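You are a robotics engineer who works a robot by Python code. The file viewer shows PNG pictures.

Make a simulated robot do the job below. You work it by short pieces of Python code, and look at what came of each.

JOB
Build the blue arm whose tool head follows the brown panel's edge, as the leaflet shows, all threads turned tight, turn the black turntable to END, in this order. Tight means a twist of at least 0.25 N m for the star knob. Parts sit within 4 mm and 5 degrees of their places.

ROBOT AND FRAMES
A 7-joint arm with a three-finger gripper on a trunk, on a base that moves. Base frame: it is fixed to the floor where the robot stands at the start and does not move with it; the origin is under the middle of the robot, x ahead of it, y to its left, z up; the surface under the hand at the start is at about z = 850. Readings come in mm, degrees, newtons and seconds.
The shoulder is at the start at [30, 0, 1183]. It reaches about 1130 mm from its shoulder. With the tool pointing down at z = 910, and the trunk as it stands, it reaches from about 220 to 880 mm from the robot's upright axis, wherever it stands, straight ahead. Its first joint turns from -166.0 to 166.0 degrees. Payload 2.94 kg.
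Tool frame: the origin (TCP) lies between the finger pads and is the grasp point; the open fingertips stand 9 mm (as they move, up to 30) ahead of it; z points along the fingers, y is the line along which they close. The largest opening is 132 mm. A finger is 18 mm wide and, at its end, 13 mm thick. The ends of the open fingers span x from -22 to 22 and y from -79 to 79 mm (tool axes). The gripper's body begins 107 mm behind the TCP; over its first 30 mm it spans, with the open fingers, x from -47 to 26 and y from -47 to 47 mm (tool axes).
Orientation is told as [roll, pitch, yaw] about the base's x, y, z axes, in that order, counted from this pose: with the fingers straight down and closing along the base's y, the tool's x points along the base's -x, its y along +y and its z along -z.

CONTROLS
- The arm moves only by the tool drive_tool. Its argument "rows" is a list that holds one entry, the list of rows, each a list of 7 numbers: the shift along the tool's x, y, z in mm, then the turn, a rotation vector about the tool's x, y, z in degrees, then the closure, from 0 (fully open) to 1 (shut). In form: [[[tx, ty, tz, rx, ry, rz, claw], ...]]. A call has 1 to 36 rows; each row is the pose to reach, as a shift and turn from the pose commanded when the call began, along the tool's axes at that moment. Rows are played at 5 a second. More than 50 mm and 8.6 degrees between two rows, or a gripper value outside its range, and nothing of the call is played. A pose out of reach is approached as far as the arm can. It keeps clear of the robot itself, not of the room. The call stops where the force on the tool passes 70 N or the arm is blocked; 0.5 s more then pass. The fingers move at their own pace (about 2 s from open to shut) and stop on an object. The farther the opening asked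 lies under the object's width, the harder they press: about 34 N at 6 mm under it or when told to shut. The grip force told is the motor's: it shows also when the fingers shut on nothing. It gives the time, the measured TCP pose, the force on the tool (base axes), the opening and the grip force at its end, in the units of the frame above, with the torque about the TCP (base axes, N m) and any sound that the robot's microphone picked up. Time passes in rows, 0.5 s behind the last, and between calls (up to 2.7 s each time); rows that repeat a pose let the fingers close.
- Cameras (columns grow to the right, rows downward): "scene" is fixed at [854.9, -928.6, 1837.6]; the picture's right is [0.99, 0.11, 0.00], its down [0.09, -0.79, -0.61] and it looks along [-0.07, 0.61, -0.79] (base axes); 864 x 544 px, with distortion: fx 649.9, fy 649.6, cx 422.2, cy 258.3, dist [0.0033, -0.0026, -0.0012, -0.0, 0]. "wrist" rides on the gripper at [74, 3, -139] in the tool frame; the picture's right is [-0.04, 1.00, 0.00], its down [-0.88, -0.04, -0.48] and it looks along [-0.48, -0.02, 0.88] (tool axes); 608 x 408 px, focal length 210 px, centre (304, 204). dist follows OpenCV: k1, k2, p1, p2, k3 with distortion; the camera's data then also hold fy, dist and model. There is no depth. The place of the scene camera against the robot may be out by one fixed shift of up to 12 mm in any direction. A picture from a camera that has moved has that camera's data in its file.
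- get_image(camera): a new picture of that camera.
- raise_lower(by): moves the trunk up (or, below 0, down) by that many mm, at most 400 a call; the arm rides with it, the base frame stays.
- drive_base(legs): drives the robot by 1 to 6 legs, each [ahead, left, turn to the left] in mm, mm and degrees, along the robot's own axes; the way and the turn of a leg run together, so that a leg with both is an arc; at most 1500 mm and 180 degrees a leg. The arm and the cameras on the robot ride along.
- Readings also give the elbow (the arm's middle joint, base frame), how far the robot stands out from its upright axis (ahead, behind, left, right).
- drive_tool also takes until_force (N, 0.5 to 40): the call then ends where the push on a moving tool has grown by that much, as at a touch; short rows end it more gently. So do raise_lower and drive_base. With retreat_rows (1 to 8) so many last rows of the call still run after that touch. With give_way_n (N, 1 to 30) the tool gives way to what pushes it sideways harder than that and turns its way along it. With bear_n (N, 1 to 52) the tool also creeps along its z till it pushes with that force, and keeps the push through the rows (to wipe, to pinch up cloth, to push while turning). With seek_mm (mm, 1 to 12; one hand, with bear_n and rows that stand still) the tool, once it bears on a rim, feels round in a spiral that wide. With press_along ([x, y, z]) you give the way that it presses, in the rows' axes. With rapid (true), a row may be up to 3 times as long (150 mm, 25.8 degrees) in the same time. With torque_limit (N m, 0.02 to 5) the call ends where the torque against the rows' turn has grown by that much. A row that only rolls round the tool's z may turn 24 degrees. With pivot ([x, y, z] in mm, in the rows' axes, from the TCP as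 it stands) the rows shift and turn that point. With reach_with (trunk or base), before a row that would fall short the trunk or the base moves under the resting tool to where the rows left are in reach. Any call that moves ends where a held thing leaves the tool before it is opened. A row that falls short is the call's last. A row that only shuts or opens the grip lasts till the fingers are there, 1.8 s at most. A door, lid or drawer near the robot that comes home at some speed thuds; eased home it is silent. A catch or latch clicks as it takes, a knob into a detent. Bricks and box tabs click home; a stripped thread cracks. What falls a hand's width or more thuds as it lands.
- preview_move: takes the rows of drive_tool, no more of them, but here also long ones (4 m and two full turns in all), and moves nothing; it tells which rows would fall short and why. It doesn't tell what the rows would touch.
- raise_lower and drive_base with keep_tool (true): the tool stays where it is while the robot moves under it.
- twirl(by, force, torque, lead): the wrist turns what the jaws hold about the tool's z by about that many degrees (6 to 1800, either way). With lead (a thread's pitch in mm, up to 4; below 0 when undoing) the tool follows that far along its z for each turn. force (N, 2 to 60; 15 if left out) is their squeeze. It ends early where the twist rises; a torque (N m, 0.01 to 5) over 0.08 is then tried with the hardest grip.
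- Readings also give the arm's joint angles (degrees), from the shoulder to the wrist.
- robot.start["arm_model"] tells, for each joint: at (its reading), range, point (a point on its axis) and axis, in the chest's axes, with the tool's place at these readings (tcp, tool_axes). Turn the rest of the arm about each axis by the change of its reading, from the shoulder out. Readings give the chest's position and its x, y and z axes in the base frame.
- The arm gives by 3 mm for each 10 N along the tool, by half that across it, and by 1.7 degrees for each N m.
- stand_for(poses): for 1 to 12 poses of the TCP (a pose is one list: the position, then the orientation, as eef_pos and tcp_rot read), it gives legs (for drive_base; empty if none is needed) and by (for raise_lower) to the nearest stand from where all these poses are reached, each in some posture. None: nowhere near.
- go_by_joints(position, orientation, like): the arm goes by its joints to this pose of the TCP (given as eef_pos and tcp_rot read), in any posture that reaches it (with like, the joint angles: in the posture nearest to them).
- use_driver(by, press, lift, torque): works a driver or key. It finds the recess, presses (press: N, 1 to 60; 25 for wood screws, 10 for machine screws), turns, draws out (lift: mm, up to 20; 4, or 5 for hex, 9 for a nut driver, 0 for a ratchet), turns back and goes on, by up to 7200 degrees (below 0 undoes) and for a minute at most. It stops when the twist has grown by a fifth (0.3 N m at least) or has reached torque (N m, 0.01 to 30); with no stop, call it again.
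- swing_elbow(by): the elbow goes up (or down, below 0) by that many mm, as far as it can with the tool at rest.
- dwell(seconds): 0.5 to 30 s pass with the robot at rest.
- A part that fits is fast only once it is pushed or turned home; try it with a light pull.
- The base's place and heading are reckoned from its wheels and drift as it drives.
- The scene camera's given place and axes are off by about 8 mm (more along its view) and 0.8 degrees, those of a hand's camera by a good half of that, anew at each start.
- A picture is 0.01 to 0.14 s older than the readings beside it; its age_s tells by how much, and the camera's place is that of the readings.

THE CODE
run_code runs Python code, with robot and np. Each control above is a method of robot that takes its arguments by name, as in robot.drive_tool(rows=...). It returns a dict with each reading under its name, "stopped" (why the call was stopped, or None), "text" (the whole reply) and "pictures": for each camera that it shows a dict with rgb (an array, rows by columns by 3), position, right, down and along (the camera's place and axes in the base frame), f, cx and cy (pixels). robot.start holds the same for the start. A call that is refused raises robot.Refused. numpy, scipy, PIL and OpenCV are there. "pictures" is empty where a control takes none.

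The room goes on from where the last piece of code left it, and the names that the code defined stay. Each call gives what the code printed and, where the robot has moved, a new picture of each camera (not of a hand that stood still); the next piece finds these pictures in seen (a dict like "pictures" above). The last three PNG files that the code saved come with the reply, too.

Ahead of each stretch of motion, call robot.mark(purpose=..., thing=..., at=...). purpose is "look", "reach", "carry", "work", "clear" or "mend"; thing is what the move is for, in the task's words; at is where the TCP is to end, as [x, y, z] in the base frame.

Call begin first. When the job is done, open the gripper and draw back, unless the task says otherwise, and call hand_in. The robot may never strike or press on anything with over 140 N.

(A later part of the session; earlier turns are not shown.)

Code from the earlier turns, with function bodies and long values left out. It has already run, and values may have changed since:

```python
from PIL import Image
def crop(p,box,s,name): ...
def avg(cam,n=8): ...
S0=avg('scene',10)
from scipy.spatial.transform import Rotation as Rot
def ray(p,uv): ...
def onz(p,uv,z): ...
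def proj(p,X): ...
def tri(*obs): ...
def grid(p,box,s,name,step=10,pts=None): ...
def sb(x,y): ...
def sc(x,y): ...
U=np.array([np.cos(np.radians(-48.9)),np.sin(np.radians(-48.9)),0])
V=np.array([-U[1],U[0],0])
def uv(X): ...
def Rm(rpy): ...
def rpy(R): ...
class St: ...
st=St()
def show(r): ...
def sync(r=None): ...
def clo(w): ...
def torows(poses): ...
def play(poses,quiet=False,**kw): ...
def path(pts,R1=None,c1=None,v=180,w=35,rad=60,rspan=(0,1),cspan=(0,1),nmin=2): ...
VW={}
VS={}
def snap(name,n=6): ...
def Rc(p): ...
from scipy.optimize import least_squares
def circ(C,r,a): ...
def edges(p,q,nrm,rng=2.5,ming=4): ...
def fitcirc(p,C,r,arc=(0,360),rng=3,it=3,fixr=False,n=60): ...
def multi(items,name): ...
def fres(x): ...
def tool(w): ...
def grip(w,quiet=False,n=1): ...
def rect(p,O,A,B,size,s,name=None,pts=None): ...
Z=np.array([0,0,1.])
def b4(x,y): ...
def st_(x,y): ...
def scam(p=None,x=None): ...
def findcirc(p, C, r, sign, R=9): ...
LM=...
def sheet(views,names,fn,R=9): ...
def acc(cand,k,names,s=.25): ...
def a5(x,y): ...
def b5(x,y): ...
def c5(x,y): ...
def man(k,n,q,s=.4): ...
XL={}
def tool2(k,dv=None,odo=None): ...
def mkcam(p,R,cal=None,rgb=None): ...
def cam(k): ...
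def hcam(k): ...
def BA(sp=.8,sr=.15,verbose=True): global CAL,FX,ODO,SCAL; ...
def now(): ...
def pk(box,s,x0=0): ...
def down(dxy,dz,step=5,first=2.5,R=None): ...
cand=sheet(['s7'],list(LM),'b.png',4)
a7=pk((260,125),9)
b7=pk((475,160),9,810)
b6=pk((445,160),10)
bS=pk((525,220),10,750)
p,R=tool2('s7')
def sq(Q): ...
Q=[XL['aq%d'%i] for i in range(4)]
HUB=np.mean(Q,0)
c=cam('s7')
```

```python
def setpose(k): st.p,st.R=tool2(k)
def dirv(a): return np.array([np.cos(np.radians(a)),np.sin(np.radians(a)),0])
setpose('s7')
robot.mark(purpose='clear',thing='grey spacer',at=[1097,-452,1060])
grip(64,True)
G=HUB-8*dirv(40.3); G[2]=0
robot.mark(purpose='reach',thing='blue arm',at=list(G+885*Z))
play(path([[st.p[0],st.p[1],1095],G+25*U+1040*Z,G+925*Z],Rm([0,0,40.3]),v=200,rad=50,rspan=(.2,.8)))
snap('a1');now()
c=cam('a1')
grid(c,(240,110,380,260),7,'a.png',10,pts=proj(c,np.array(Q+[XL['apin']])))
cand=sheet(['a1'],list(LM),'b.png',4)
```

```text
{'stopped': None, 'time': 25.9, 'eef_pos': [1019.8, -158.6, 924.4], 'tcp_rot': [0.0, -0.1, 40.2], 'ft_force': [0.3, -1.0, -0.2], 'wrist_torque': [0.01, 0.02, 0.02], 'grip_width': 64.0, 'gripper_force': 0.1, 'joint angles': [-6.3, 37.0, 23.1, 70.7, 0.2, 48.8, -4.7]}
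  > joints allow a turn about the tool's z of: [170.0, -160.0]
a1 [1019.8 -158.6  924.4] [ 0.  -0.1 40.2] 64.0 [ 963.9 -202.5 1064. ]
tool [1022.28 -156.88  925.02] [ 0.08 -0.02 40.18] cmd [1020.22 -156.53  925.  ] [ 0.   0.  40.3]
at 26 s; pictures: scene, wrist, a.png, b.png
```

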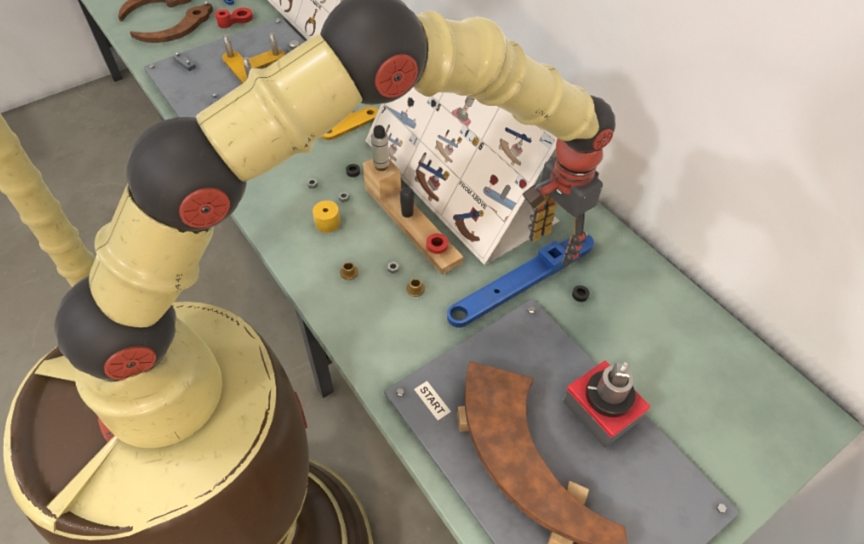

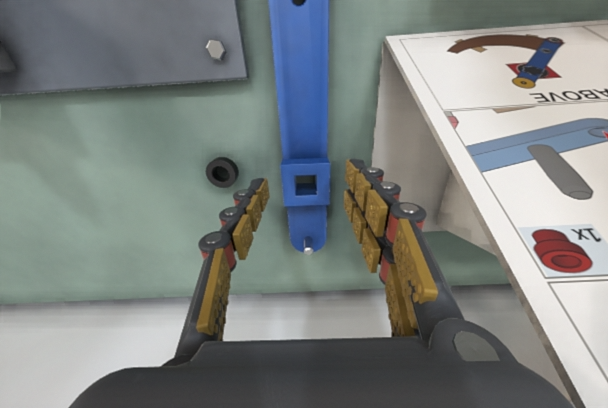

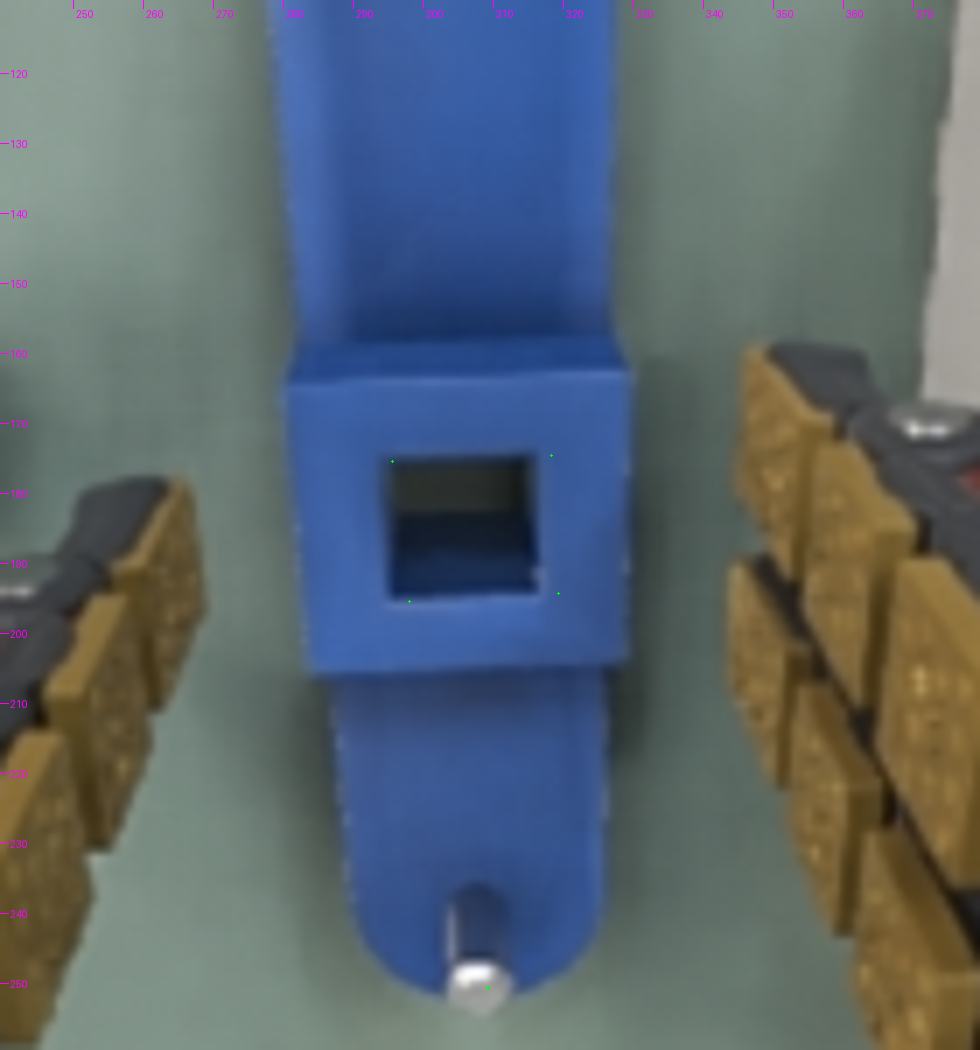

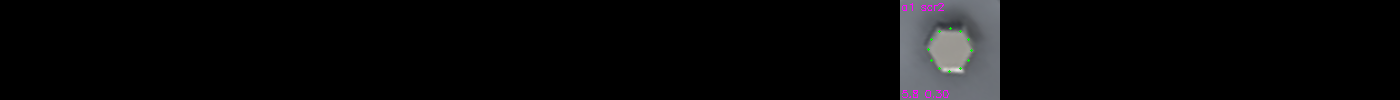

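```python
f=pk((240,110),7)
for i,q in enumerate([(381,457),(537,451),(538,594),(391,600)]): man('a1','aq%d'%i,f(*q),.35)
man('a1','apin',f(479,988)); acc(cand,'a1','scr2',.4)
for k in VW:
    w=VW[k]; p,R=tool(w); R2=Rm(w['rot']); w['T']=((p+w['eef'])/2,R@Rot.from_rotvec(Rot.from_matrix(R.T@R2).as_rotvec()/2).as_matrix())
BA(verbose=False)
p,R=tool2('a1');Q=[XL['aq%d'%i] for i in range(4)];sq(Q);HUB=np.mean(Q,0)
print(p,rpy(R));
for X in (HUB,XL['apin'],XL['asmall'],XL['abig']): print(R.T@(X-p))
```

```text
CAL [  71.92    0.59 -134.71   -0.1    -0.07    0.02] [0.42 0.27 0.92 0.08 0.1  0.08]
SCAL [  2.05   2.14 -10.34   0.14  -0.18  -0.17] ODO [ 1.37  1.02 -0.12]
s5 [-0.01 -0.31 -0.07 -0.06  0.01 -0.02] rms 0.48 []
s6 [-0.02 -0.2  -0.61 -0.07  0.03  0.1 ] rms 0.29 []
s7 [-0.6  -0.29  0.01  0.01 -0.05 -0.05] rms 0.27 []
a1 [ 0.22  0.45  0.22 -0.    0.   -0.01] rms 0.38 []
[1025.94 -154.08  880.85] [20.35 20.19 19.74 20.03] [-139.31  130.01   40.2   -48.22]
[1021.26 -157.29  924.93] [ 0.04 -0.05 40.18]
[-5.6  -0.6  44.08]
[-79.87  -0.84  38.69]
[129.08  -0.22  60.38]
[214.09  -0.38  60.28]
at 26 s; pictures: none, as the robot has not moved
```

```python
def snap(name,n=6):
    w=avg('wrist',n); r=robot.get_image(camera='wrist')
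    w['eef']=np.array(r.get('eef_pos',st.r['eef_pos'])); w['rot']=np.array(r.get('tcp_rot',st.r['tcp_rot'])); w['w']=r.get('grip_width',st.r['grip_width']); w['cmd']=(st.p.copy(),st.R.copy())
    p,R=tool(w); R2=Rm(w['rot']); w['T']=((p+w['eef'])/2,R@Rot.from_rotvec(Rot.from_matrix(R.T@R2).as_rotvec()/2).as_matrix())
    VW[name]=w; VS[name]=avg('scene',n); print(name,'read',w['T'][0],rpy(w['T'][1]),'cmd',st.p,rpy(st.R),w['w']); return w
T=st.p+st.R@np.array([2.5,-.6,39.5])
ps=path([T+20*Z,T],None,clo(58),v=80)
play(ps+[(ps[-1][0],ps[-1][1],clo(34))])
snap('a2')
grid(VW['a2'],(230,130,390,310),6,'a.png',10)
```

```text
{'stopped': None, 'time': 27.7, 'eef_pos': [1020.1, -160.3, 886.2], 'tcp_rot': [0.1, 0.2, 40.3], 'ft_force': [2.4, -0.6, -0.2], 'wrist_torque': [-0.06, 0.16, 0.05], 'grip_width': 43.7, 'gripper_force': 29.2, 'joint angles': [-6.3, 39.4, 24.4, 70.1, 0.1, 45.9, -4.6]}
  > joints allow a turn about the tool's z of: [170.0, -160.0]
a2 read [1019.62 -159.83  886.5 ] [ 0.1   0.26 40.23] cmd [1018.7  -158.61  885.5 ] [ 0.   0.  40.3] 43.7
at 28 s; pictures: scene, wrist, a.png
```

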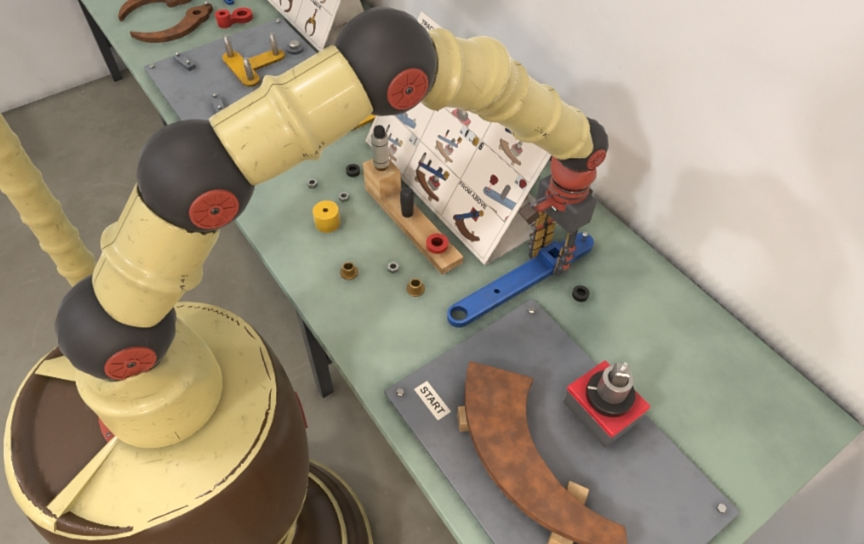

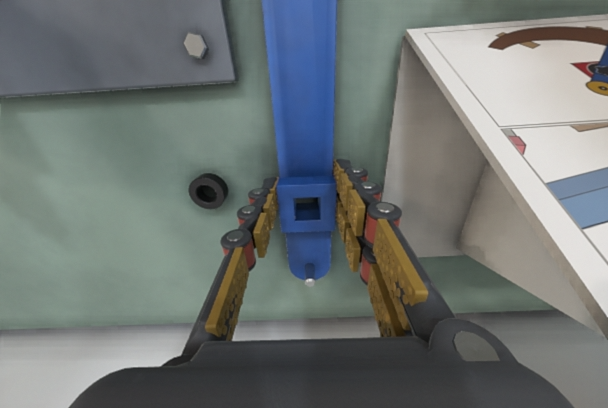

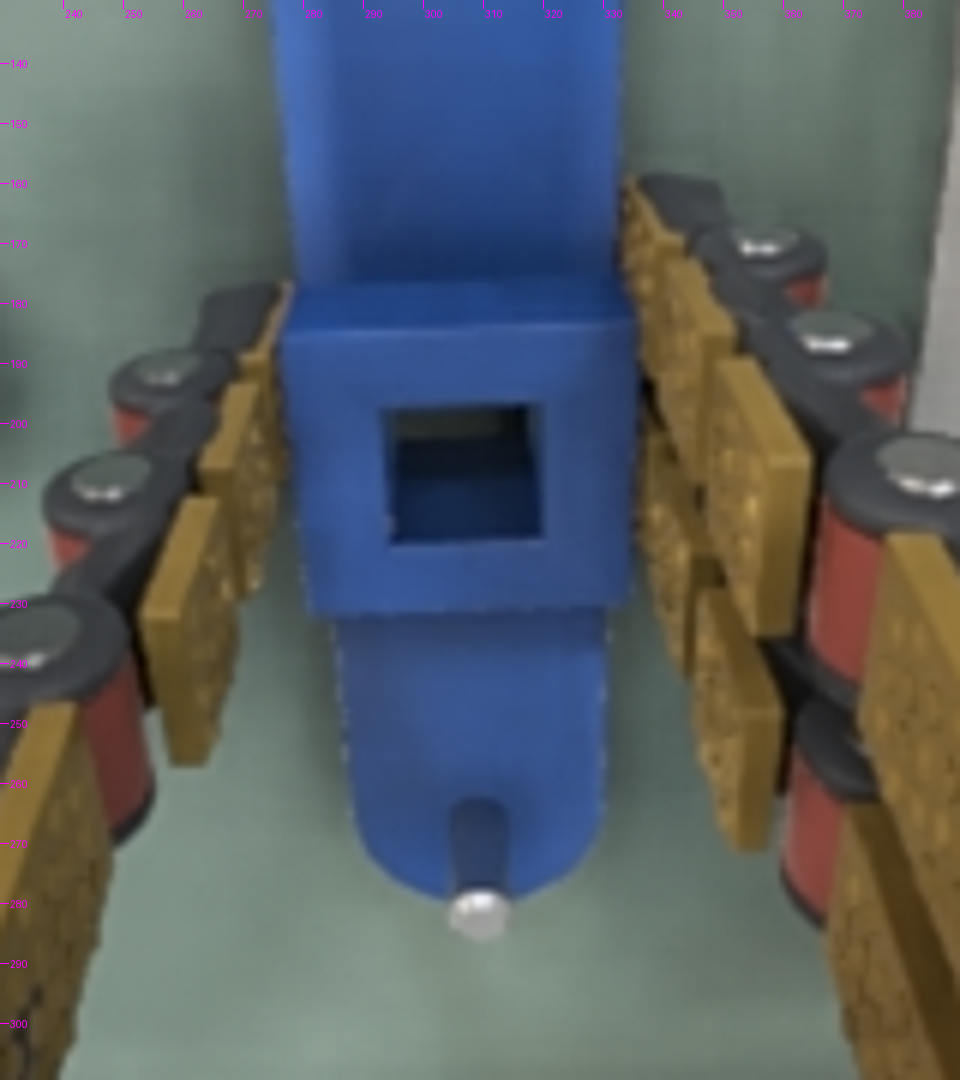

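```python
POST=np.r_[XL['stud'][:2],0]; print(POST)
G=POST-8*dirv(-4.2)
robot.mark(purpose='carry',thing='blue arm',at=list(G+1005*Z))
play(path([st.p+110*Z+8*U,G+[-15,70,1095],G+1060*Z],Rm([0,0,-4.2]),v=150,rad=70,rspan=(.2,.9)))
snap('a3')
multi([(VW['a2'],(255,0,355,310),4),(VW['a3'],(255,0,355,310),4),(VW['a3'],(265,165,345,300),9)],'a.png')
cand=sheet(['a3'],list(LM),'b.png',4)
```

```text
[1097.35 -453.58    0.  ]
{'stopped': None, 'time': 31.9, 'eef_pos': [1089.8, -455.5, 1060.9], 'tcp_rot': [0.0, 0.4, -4.4], 'ft_force': [-0.9, 0.0, -5.2], 'wrist_torque': [0.05, 0.12, -0.06], 'grip_width': 43.7, 'gripper_force': 31.2, 'joint angles': [19.7, 22.1, 21.6, 79.2, 0.2, 57.1, 13.9]}
  > joints allow a turn about the tool's z of: [150.0, -180.0]
a3 read [1090.62 -455.23 1060.79] [-0.02  0.41 -4.39] cmd [1089.37 -452.99 1060.  ] [ 0.   0.  -4.2] 43.7
at 32 s; pictures: scene, wrist, a.png, b.png
```

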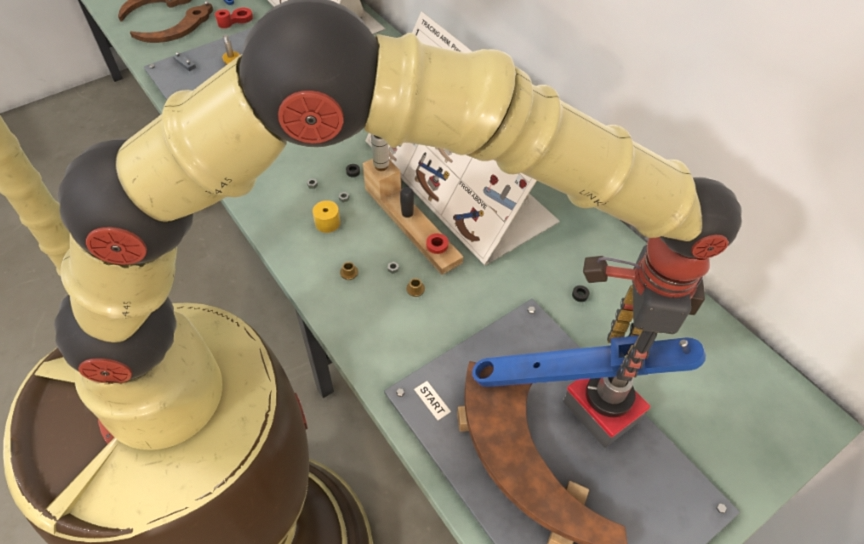

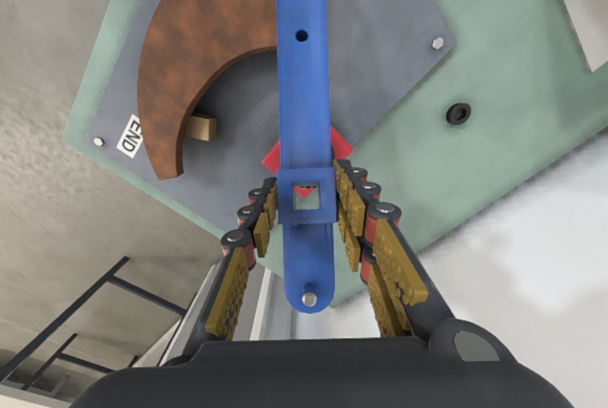

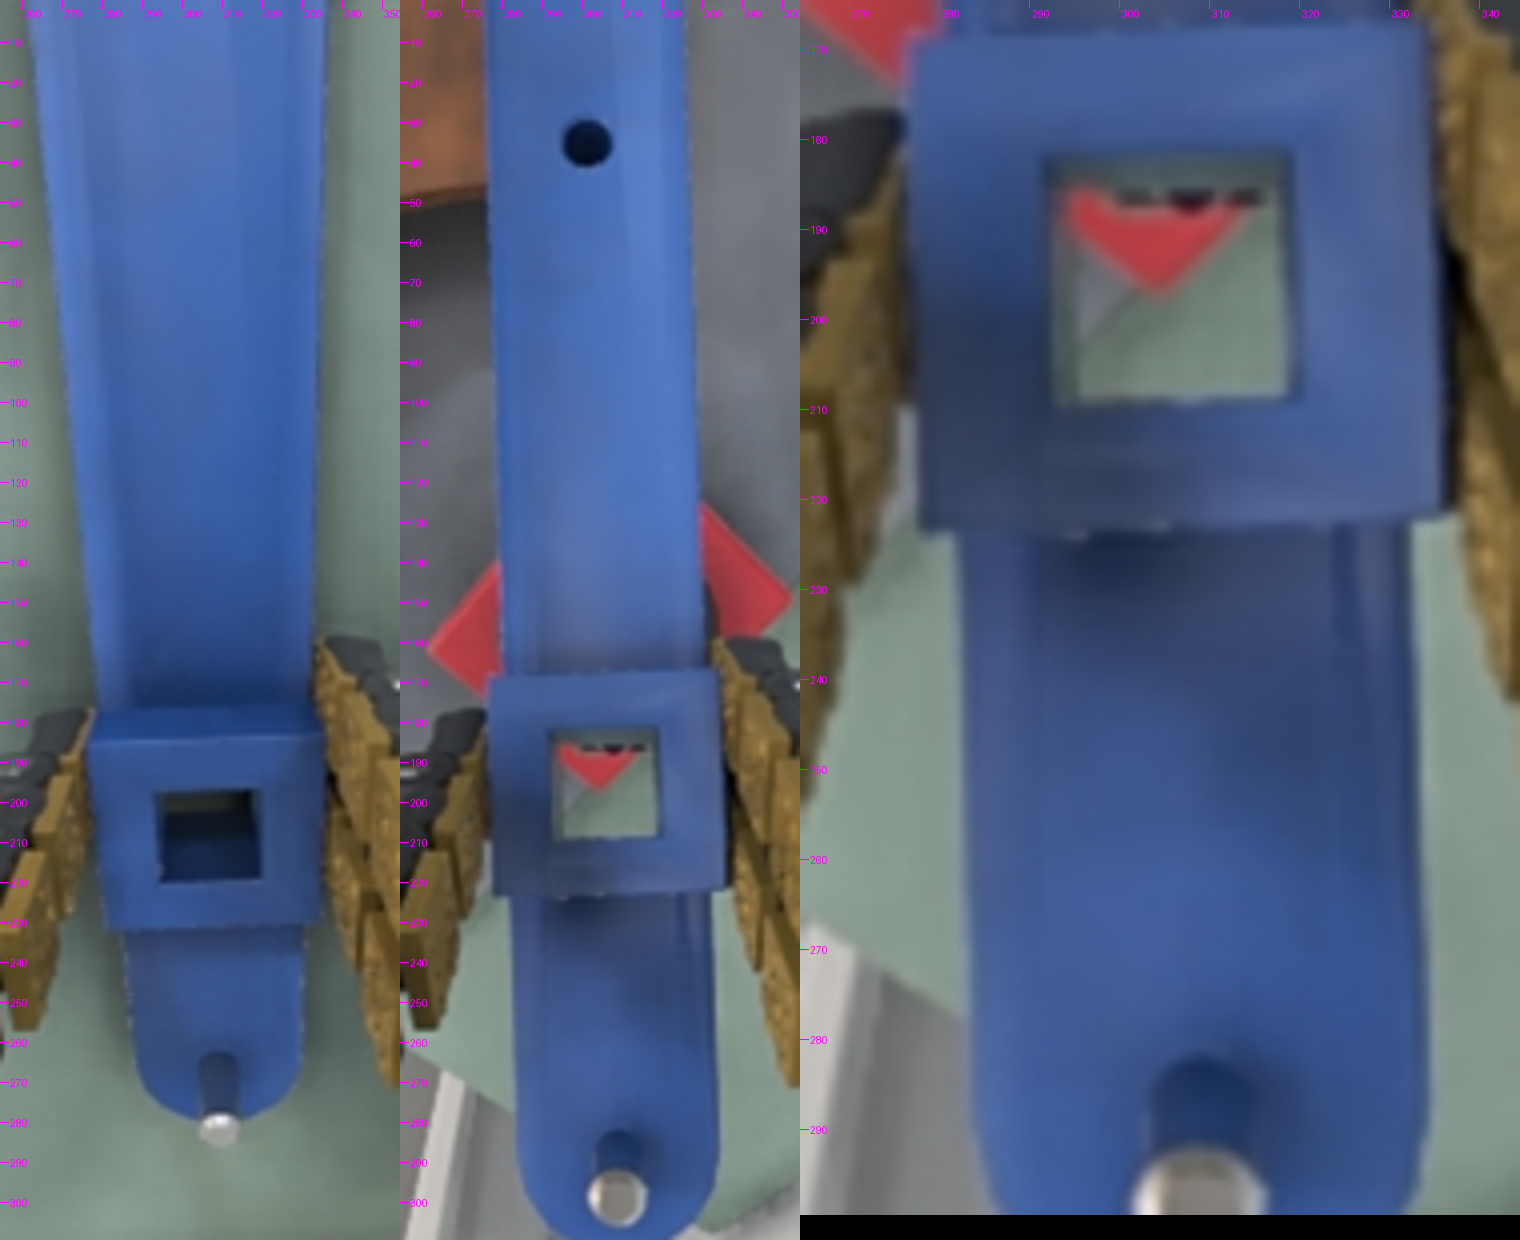

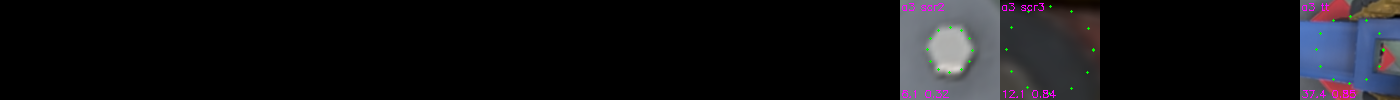

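```python
snap('a3b')
print(np.abs(VW['a3b']['rgb'].astype(int)-VW['a3']['rgb']).max())
d=np.abs(VS['a3']['rgb'].astype(int)-VS['a2']['rgb']).max(2)
Image.fromarray(np.clip(d*4,0,255).astype(np.uint8)).resize((1296,816)).save('b.png')
grid(VS['a3'],(450,290,720,450),5.5,'a.png',10)
```

```text
a3b read [1090.62 -455.23 1060.79] [-0.02  0.41 -4.39] cmd [1089.37 -452.99 1060.  ] [ 0.   0.  -4.2] 43.7
5
at 32 s; pictures: b.png, a.png
```

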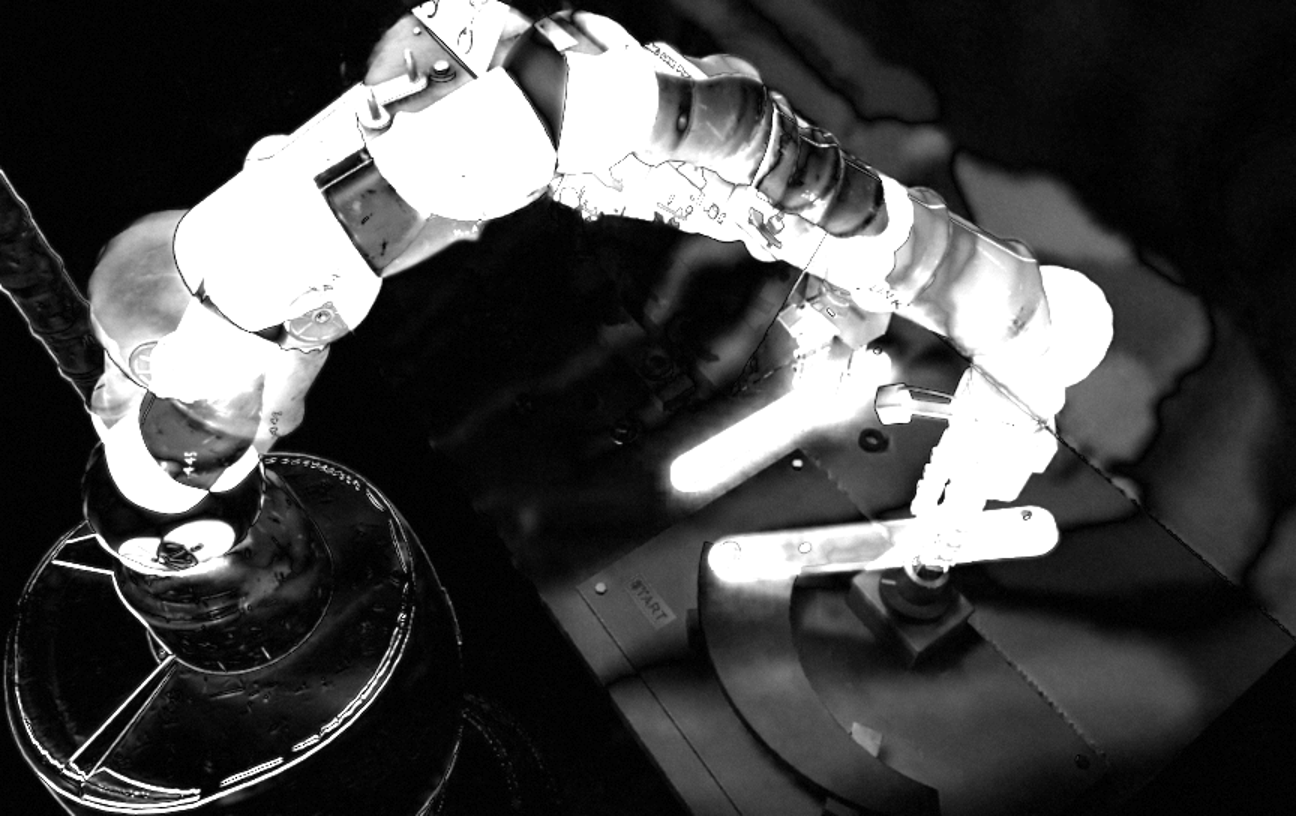

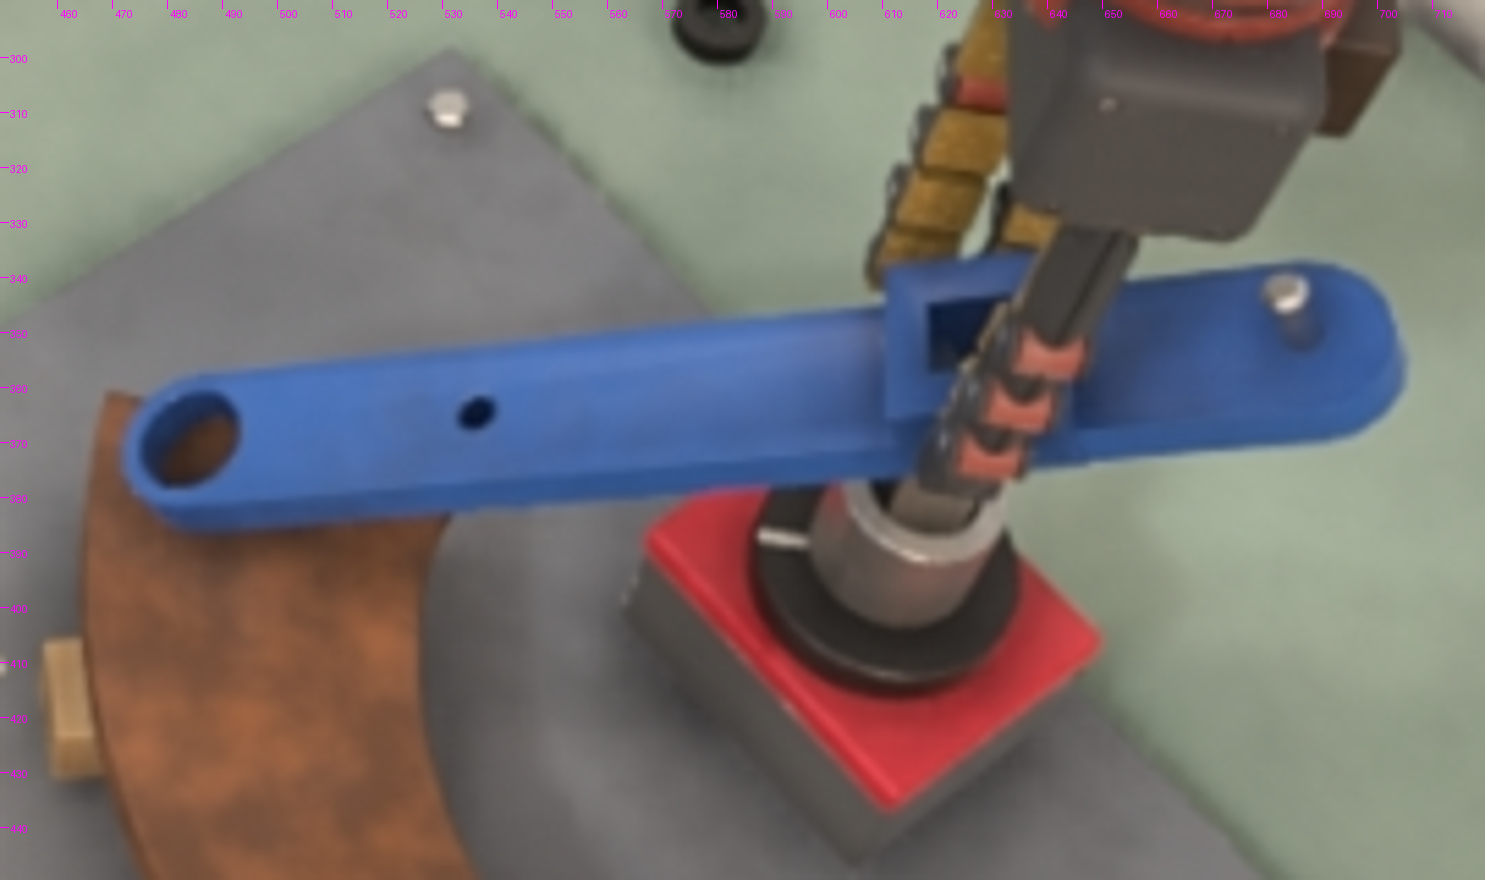

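```python
acc(cand,'a3','scr2',.3)
multi([(VW['a3'],(85,100,225,190),6),(VW['a3'],(420,20,490,135),6)],'a.png')
BA(verbose=False)
fs=pk((450,290),5.5);fw=pk((265,165),9,800);fw2=pk((255,0),4,400)
# arm frame: origin hub bottom centre, x toward the pin, z up
ob=[(scam('a3'),fs(190,438),(-220,0,14)),(scam('a3'),fs(477,412),(-135,0,14)),(scam('a3'),fs(1285,290),(75,0,36)),
(cam('a3'),fw2(588,143),(-135,0,14)),(cam('a3'),fw2(617,1198),(75,0,36)),
(cam('a3'),fw(1040,156),(-10.4,-10.4,30)),(cam('a3'),fw(1296,148),(-10.4,10.4,30)),(cam('a3'),fw(1305,398),(10.4,10.4,30)),(cam('a3'),fw(1048,408),(10.4,-10.4,30)),
(cam('a3'),fw(905,38),(-22,-22,30)),(cam('a3'),fw(1428,18),(-22,22,30)),(cam('a3'),fw(1450,517),(22,22,30)),(cam('a3'),fw(918,538),(22,-22,30))]
def fitbody(ob,x0):
    s=least_squares(lambda x:np.ravel([proj(c,x[:3]+Rot.from_euler('xyz',x[3:],degrees=True).apply(X))-q for c,q,X in ob]),x0); print(s.x,np.abs(s.fun).max()); return s.x
xa=fitbody(ob,[1097,-453,1025,0,-25,-4]);Ra=Rot.from_euler('xyz',xa[3:],degrees=True)
print('low end',xa[:3]+Ra.apply([-242,0,0]))
p,R=tool2('a3');print(p,rpy(R),R.T@(xa[:3]-p))
for i in range(4):
    r=robot.get_image(camera='scene');print(r.get('ft_force'),r.get('wrist_torque'),r['text'][:100])
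```

```text
CAL [  71.9     0.59 -134.67   -0.1    -0.07    0.02] [0.42 0.27 0.89 0.08 0.1  0.08]
SCAL [  2.04   2.16 -10.39   0.14  -0.19  -0.17] ODO [ 1.43  1.13 -0.12]
s6 [ 0.02 -0.17 -0.59 -0.06  0.03  0.09] rms 0.29 []
s7 [-0.55 -0.25  0.02  0.02 -0.05 -0.05] rms 0.28 []
a1 [ 0.29  0.5   0.23 -0.    0.   -0.  ] rms 0.38 []
a3 [-0.22 -0.16 -0.06 -0.03  0.02  0.03] rms 0.12 []
[1103.1  -456.   1027.01    1.51  -28.72   -4.75] 1.7648009676269965
low end [ 891.6  -438.42  910.72]
[1090.4  -455.39 1060.72] [-0.05  0.43 -4.35] [-12.96   0.38  33.62]
None None taken
None None taken
None None taken
None None taken
at 32 s; pictures: a.png
```

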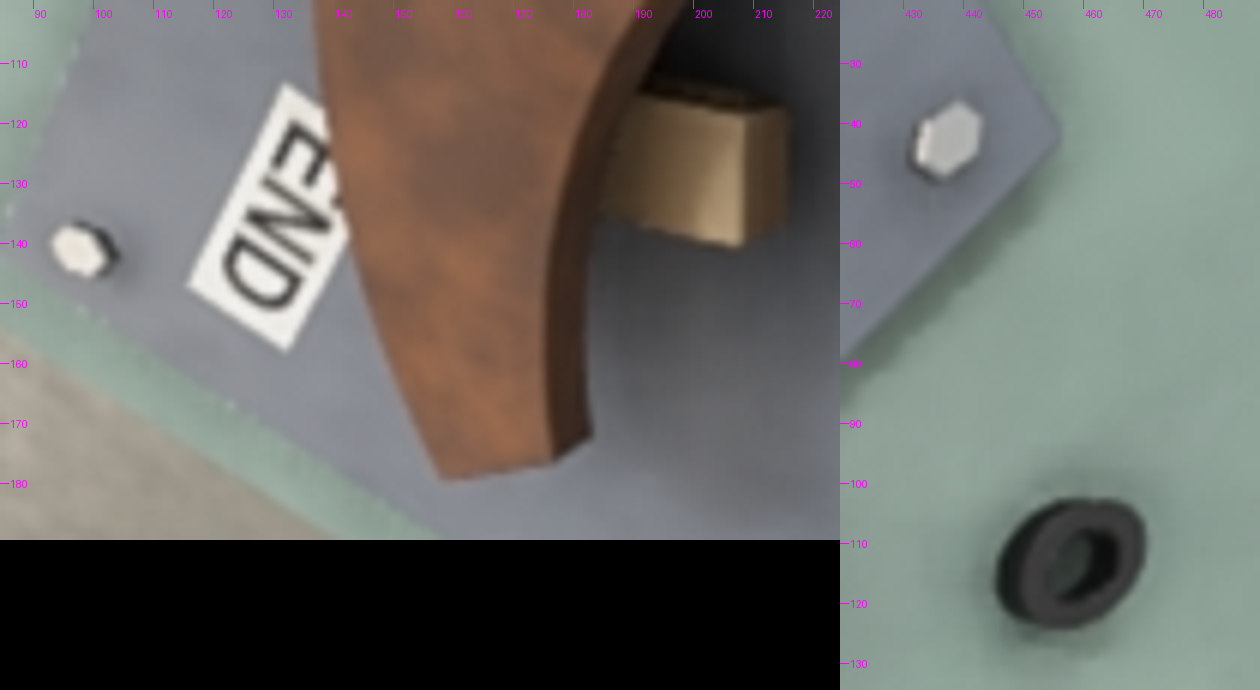

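```python
H2=785*U+570*V
robot.mark(purpose='mend',thing='blue arm',at=list(H2+886*Z))
st.c=1.0
G=H2-45*dirv(41)
play(path([st.p+50*Z,G+1110*Z+40*U,G+1050*Z],Rm([0,0,41]),1.0,v=130,rad=50,rspan=(.12,.85)))
snap('a4')
multi([(VW['a4'],(255,0,355,310),4),(VW['a4'],(265,155,345,240),9)],'a.png')
grid(VS['a4'],(400,180,640,380),5.5,'b.png',10)
```

```text
{'stopped': None, 'time': 36.3, 'eef_pos': [910.0, -246.6, 1050.4], 'tcp_rot': [0.0, 0.0, 41.0], 'ft_force': [-0.4, -0.5, -5.6], 'wrist_torque': [0.17, -0.2, 0.01], 'grip_width': 43.7, 'gripper_force': 31.4, 'joint angles': [-5.5, 10.0, 26.8, 93.3, 0.1, 49.7, -6.1]}
  > joints allow a turn about the tool's z of: [170.0, -160.0]
a4 read [ 910.69 -246.1  1050.25] [ 0.02  0.07 40.95] cmd [ 911.61 -246.37 1050.  ] [-0.  0. 41.] 43.7
at 36 s; pictures: scene, wrist, a.png, b.png
```

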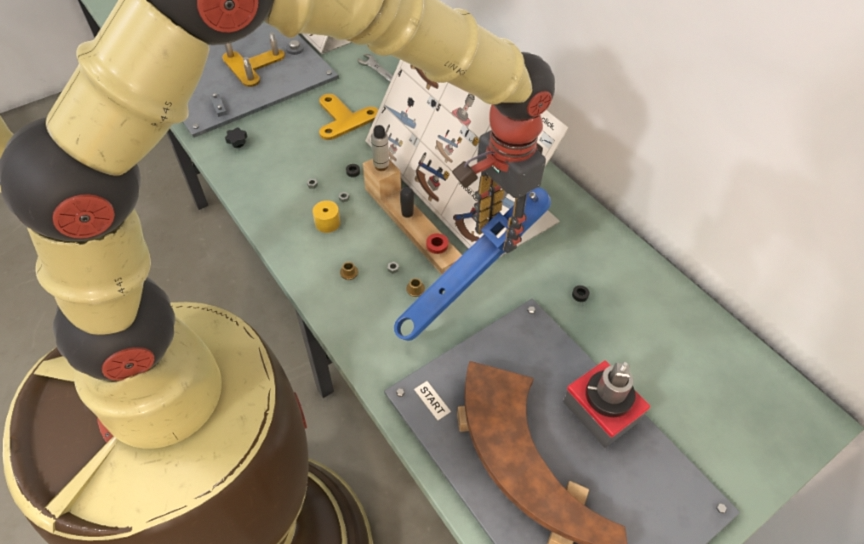

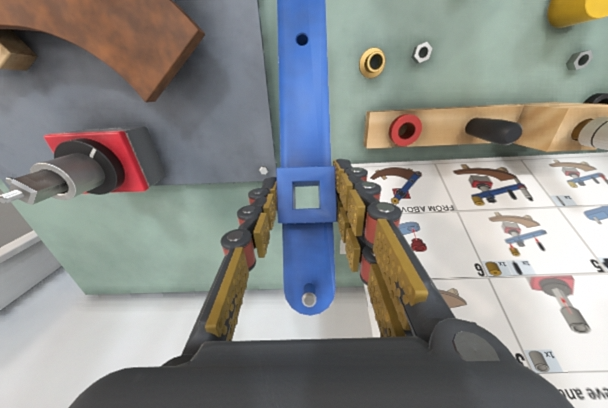

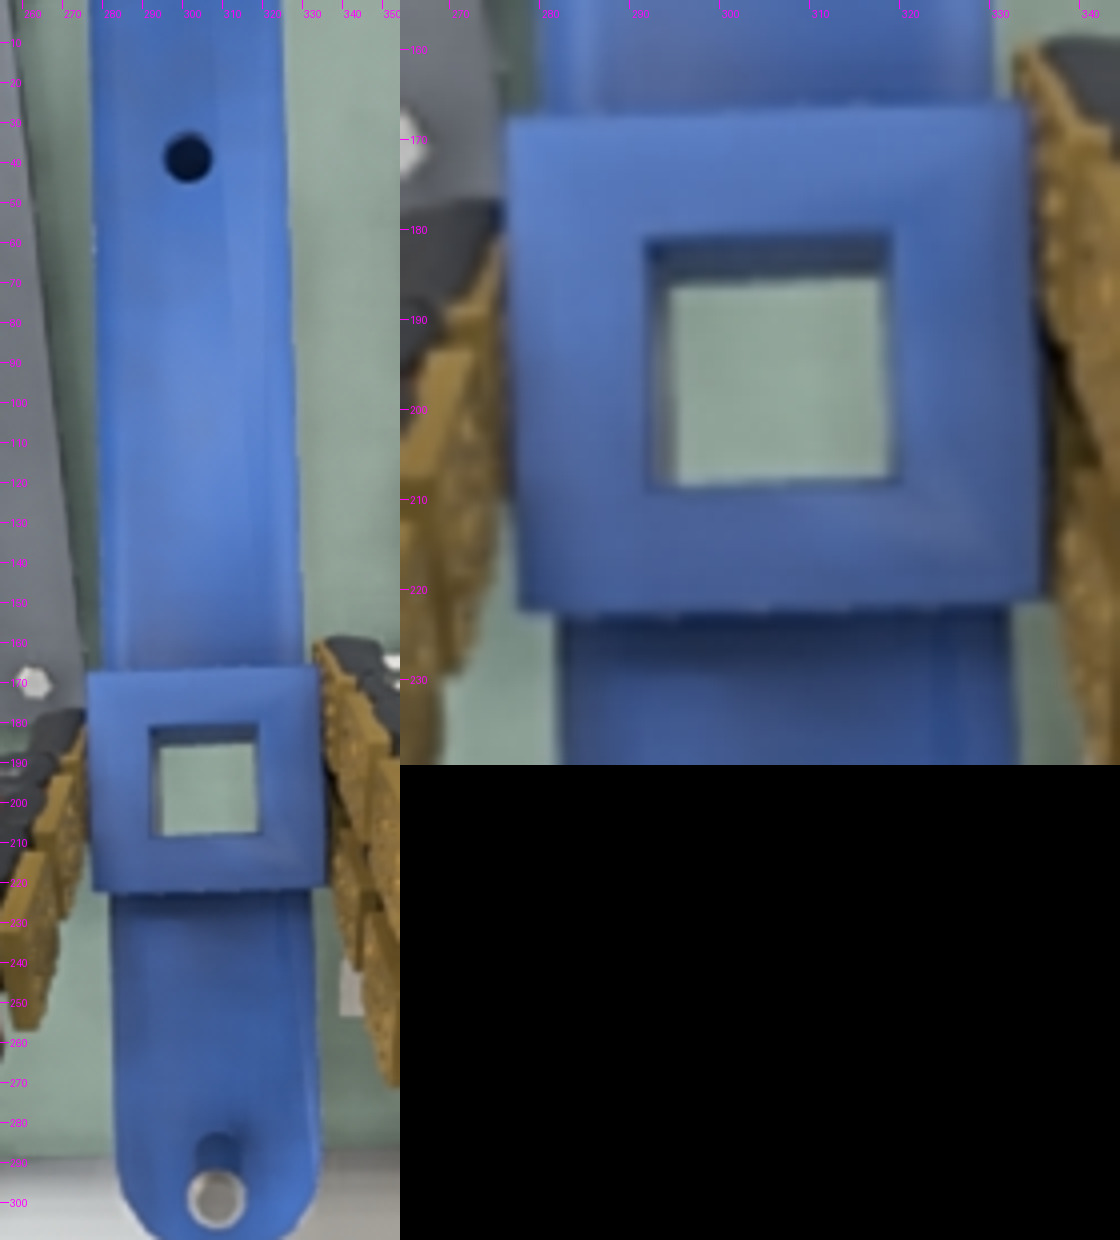

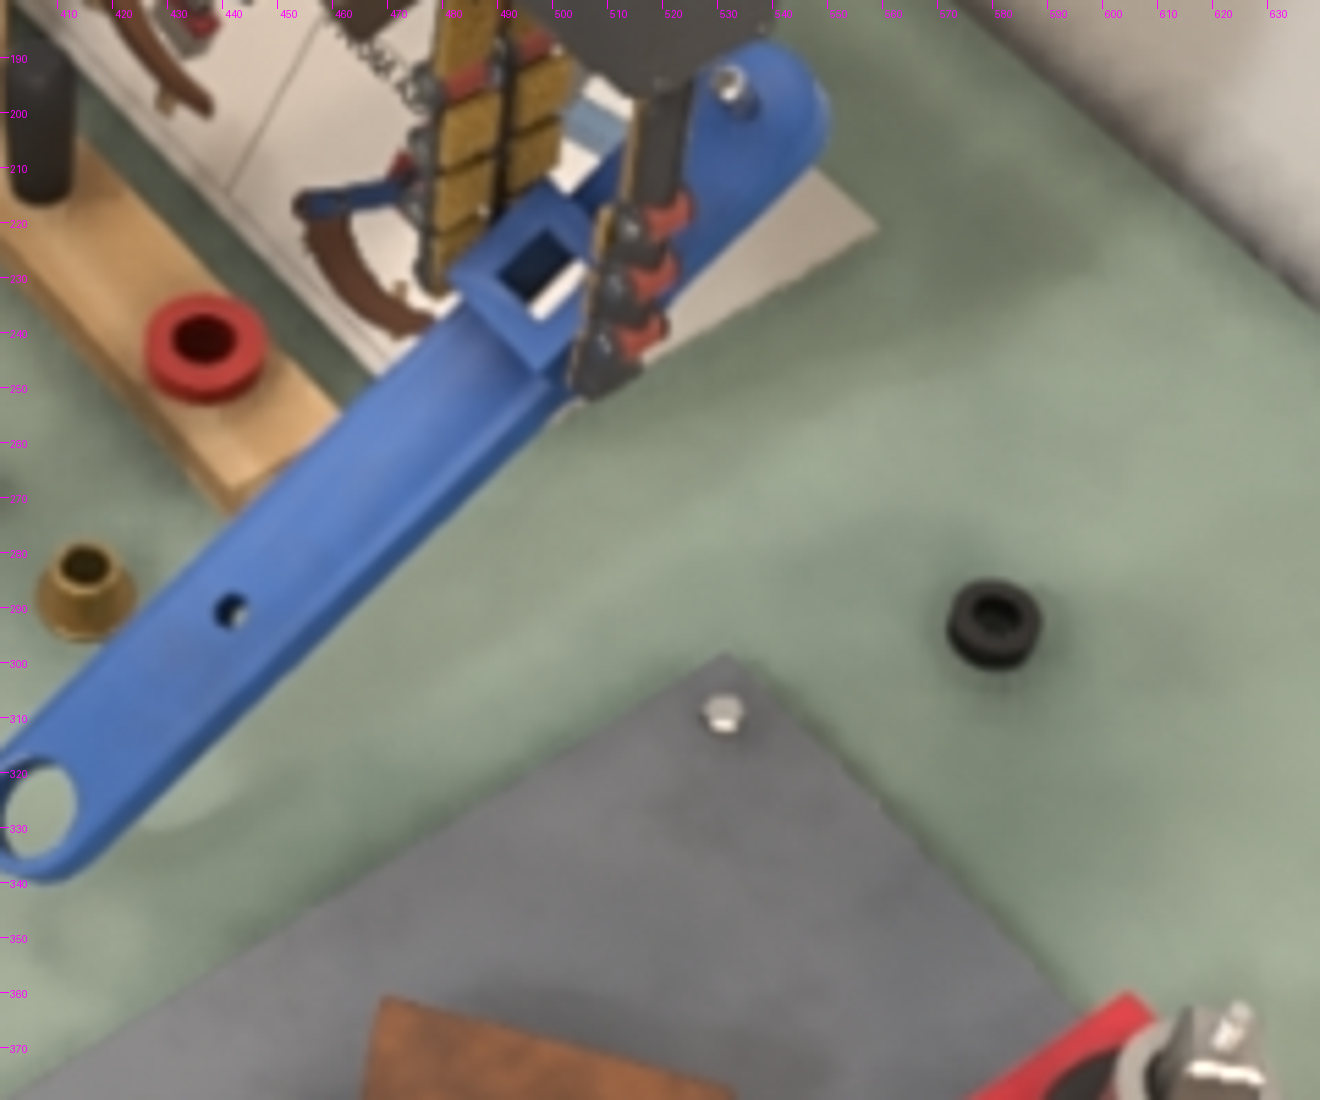

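```python
robot.mark(purpose='mend',thing='blue arm',at=list(np.r_[st.p[:2],0]+34*dirv(41)+886*Z))
p0=st.p.copy();p0[2]=0
arc=[p0+240*(np.cos(np.radians(t))-np.cos(np.radians(31)))*dirv(41)+(886+240*np.sin(np.radians(t)))*Z for t in (30.5,25,20,15,10,3.5)]
play(path(arc,v=75,rad=10))
play(down((0,0),18,step=3),until_force=6)
snap('a5')
multi([(VW['a5'],(255,0,355,310),4),(VW['a5'],(265,155,345,240),9)],'a.png')
```

```text
{'stopped': None, 'time': 39.5, 'eef_pos': [936.6, -227.0, 900.3], 'tcp_rot': [-0.1, 0.4, 41.0], 'ft_force': [-0.4, -0.7, -4.5], 'wrist_torque': [-0.08, 0.12, 0.01], 'grip_width': 43.7, 'gripper_force': 31.4, 'joint angles': [-5.8, 24.0, 32.1, 86.6, -0.2, 37.3, -5.6]}
  > joints allow a turn about the tool's z of: [170.0, -160.0]
{'stopped': "stopped in row 7: the force on the tool changed by as much as was asked; the commanded pose now lies on the row's line, as far along as the tool got", 'time': 41.5, 'eef_pos': [937.2, -225.4, 890.2], 'tcp_rot': [0.0, -0.2, 40.8], 'ft_force': [1.2, -0.7, -3.3], 'wrist_torque': [-0.07, 0.15, 0.11], 'grip_width': 43.7, 'gripper_force': 31.5, 'joint angles': [-5.8, 24.5, 32.7, 86.6, 0.2, 35.5, -5.7]}
  > joints allow a turn about the tool's z of: [170.0, -160.0]
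  > stopped in row 7: the force on the tool changed by as much as was asked; the commanded pose now lies on the row's line, as far along as the tool got
a5 read [ 937.2  -224.59  890.68] [ 0.06 -0.24 40.73] cmd [ 937.2 -225.4  890.2] [-0.  -0.2 40.8] 43.7
at 42 s; pictures: scene, wrist, a.png
```

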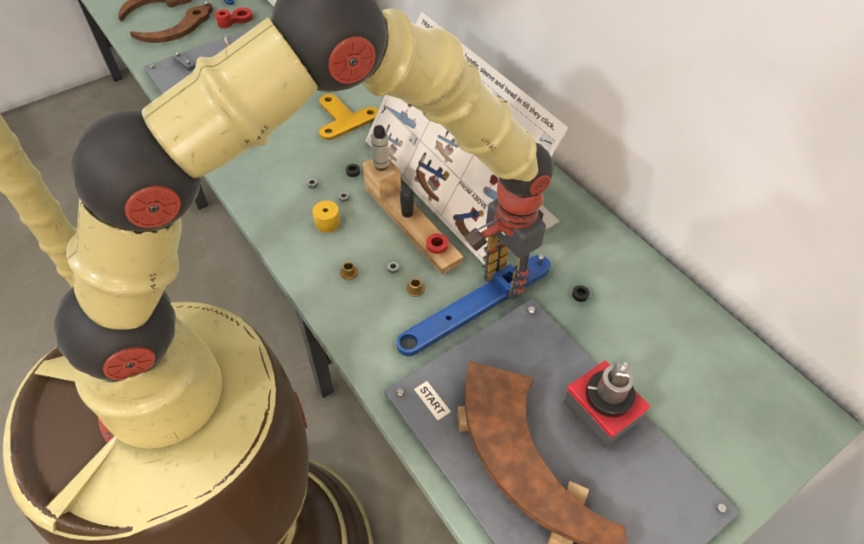

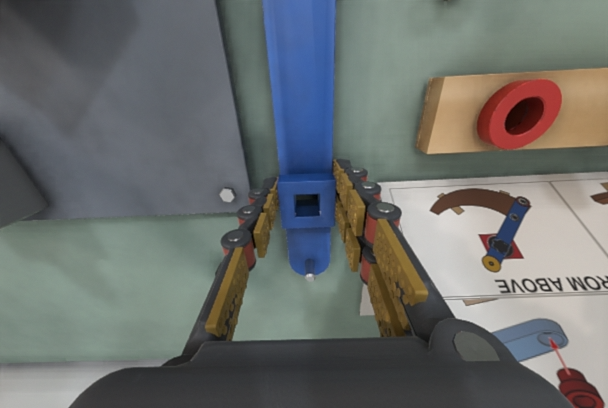

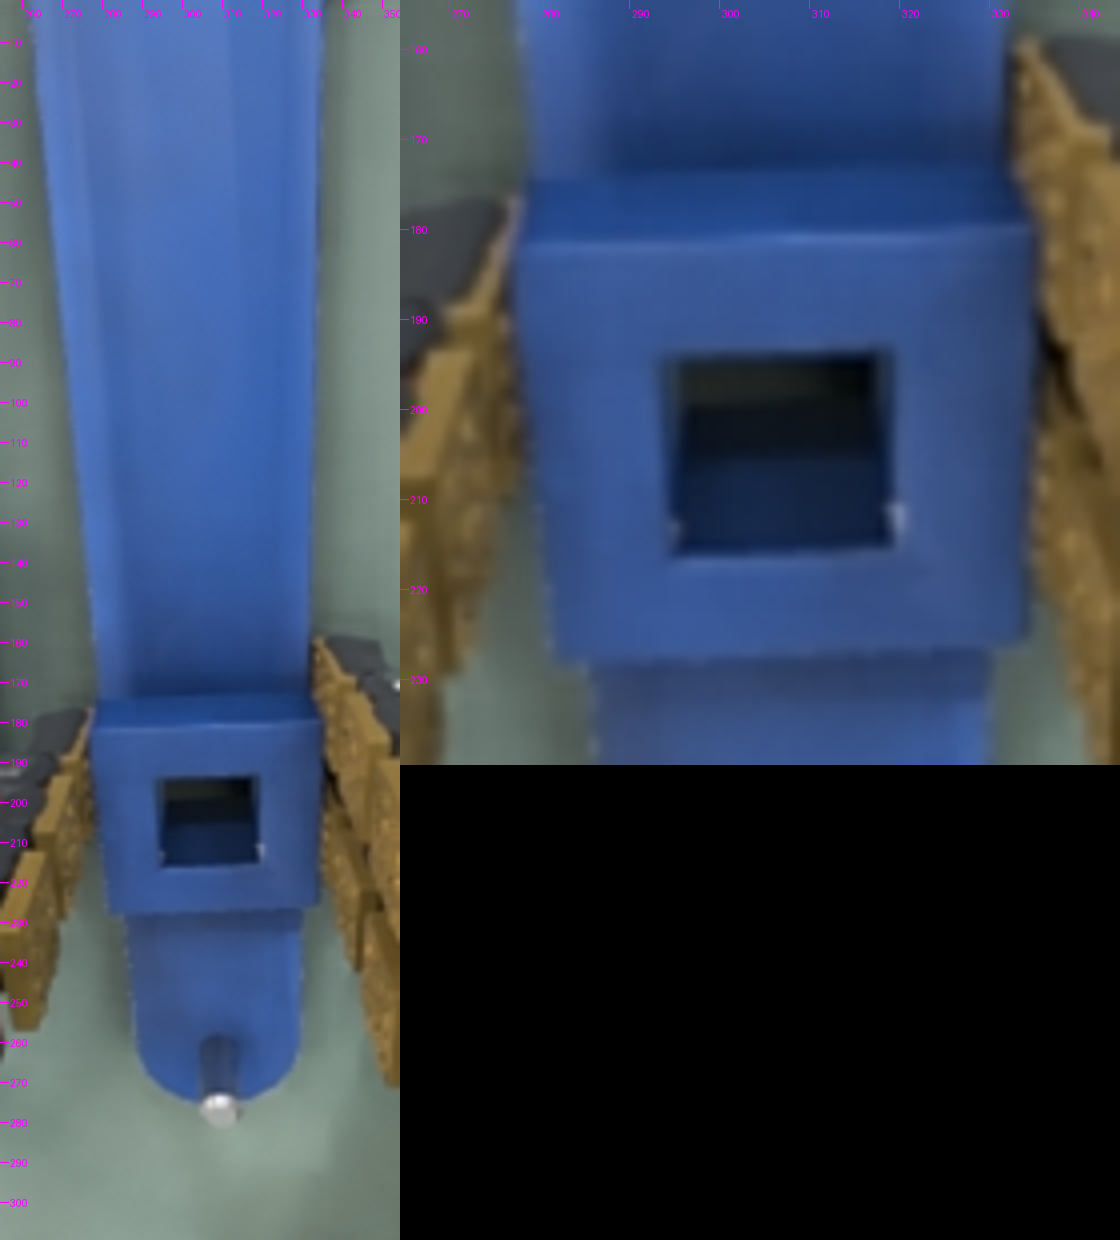

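```python
def fitedges(c,segs,x0,free,rng=2,it=3,n=14,show_=True):
    # segs: list of (A,B) in body frame; x0: position + euler; free: indices to fit
    x=np.array(x0,float)
    def W(x,P): return x[:3]+Rot.from_euler('xyz',x[3:6],degrees=True).apply(P)
    for k in range(it):
        E=[]
        for A,B in (segs(x) if callable(segs) else segs):
            A=np.array(A,float);B=np.array(B,float)
            q=proj(c,W(x,A+np.linspace(.12,.88,n)[:,None]*(B-A)));t=q[-1]-q[0];nr=np.array([t[1],-t[0]])/np.linalg.norm(t)
            E.append(edges(c,q,[nr]*n,rng if k==0 else 1.25,2)[0])
        def f(y):
            xx=x.copy();xx[free]=y;r=[]
            for (A,B),e in zip((segs(xx) if callable(segs) else segs),E):
                if len(e)==0: continue
                a,b=proj(c,W(xx,np.array([A,B],float)));t=(b-a)/np.linalg.norm(b-a);r.append((e-a)@[t[1],-t[0]])
            return np.concatenate(r)
        s=least_squares(f,x[free],loss='soft_l1',f_scale=.25);x[free]=s.x
    if show_: print(x,'res %.2f'%np.median(abs(s.fun)),[len(e) for e in E])
    return x,np.vstack([e for e in E if len(e)])
def sqseg(h,z): P=[(-h,-h,z),(h,-h,z),(h,h,z),(-h,h,z)];return [(P[i],P[(i+1)%4]) for i in range(4)]
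for k,g in (('a1',(-5.6,-.6,44)),('a2',(-8,0,5)),('a5',(-7.5,0,9.5))):
    x,E=fitedges(hcam(k),lambda x:sqseg(22,0)+sqseg(x[6],0),[*g,0,0,0,10.3],[0,1,2,5,6])
cand=sheet(['a4','a5'],list(LM),'b.png',4)
grid(VW['a5'],(420,170,580,300),8,'a.png',10)
```

```text
[-7.28 -0.7  47.68  0.    0.    0.02 10.22] res 0.25 [14, 14, 14, 14, 14, 14, 14, 14]
[-10.21  -0.1    7.76   0.     0.    -0.09  10.16] res 0.18 [14, 5, 13, 14, 14, 14, 14, 14]
[-9.5  -0.07 12.31  0.    0.    0.11 10.16] res 0.20 [14, 6, 12, 14, 14, 14, 14, 14]
at 42 s; pictures: b.png, a.png
```

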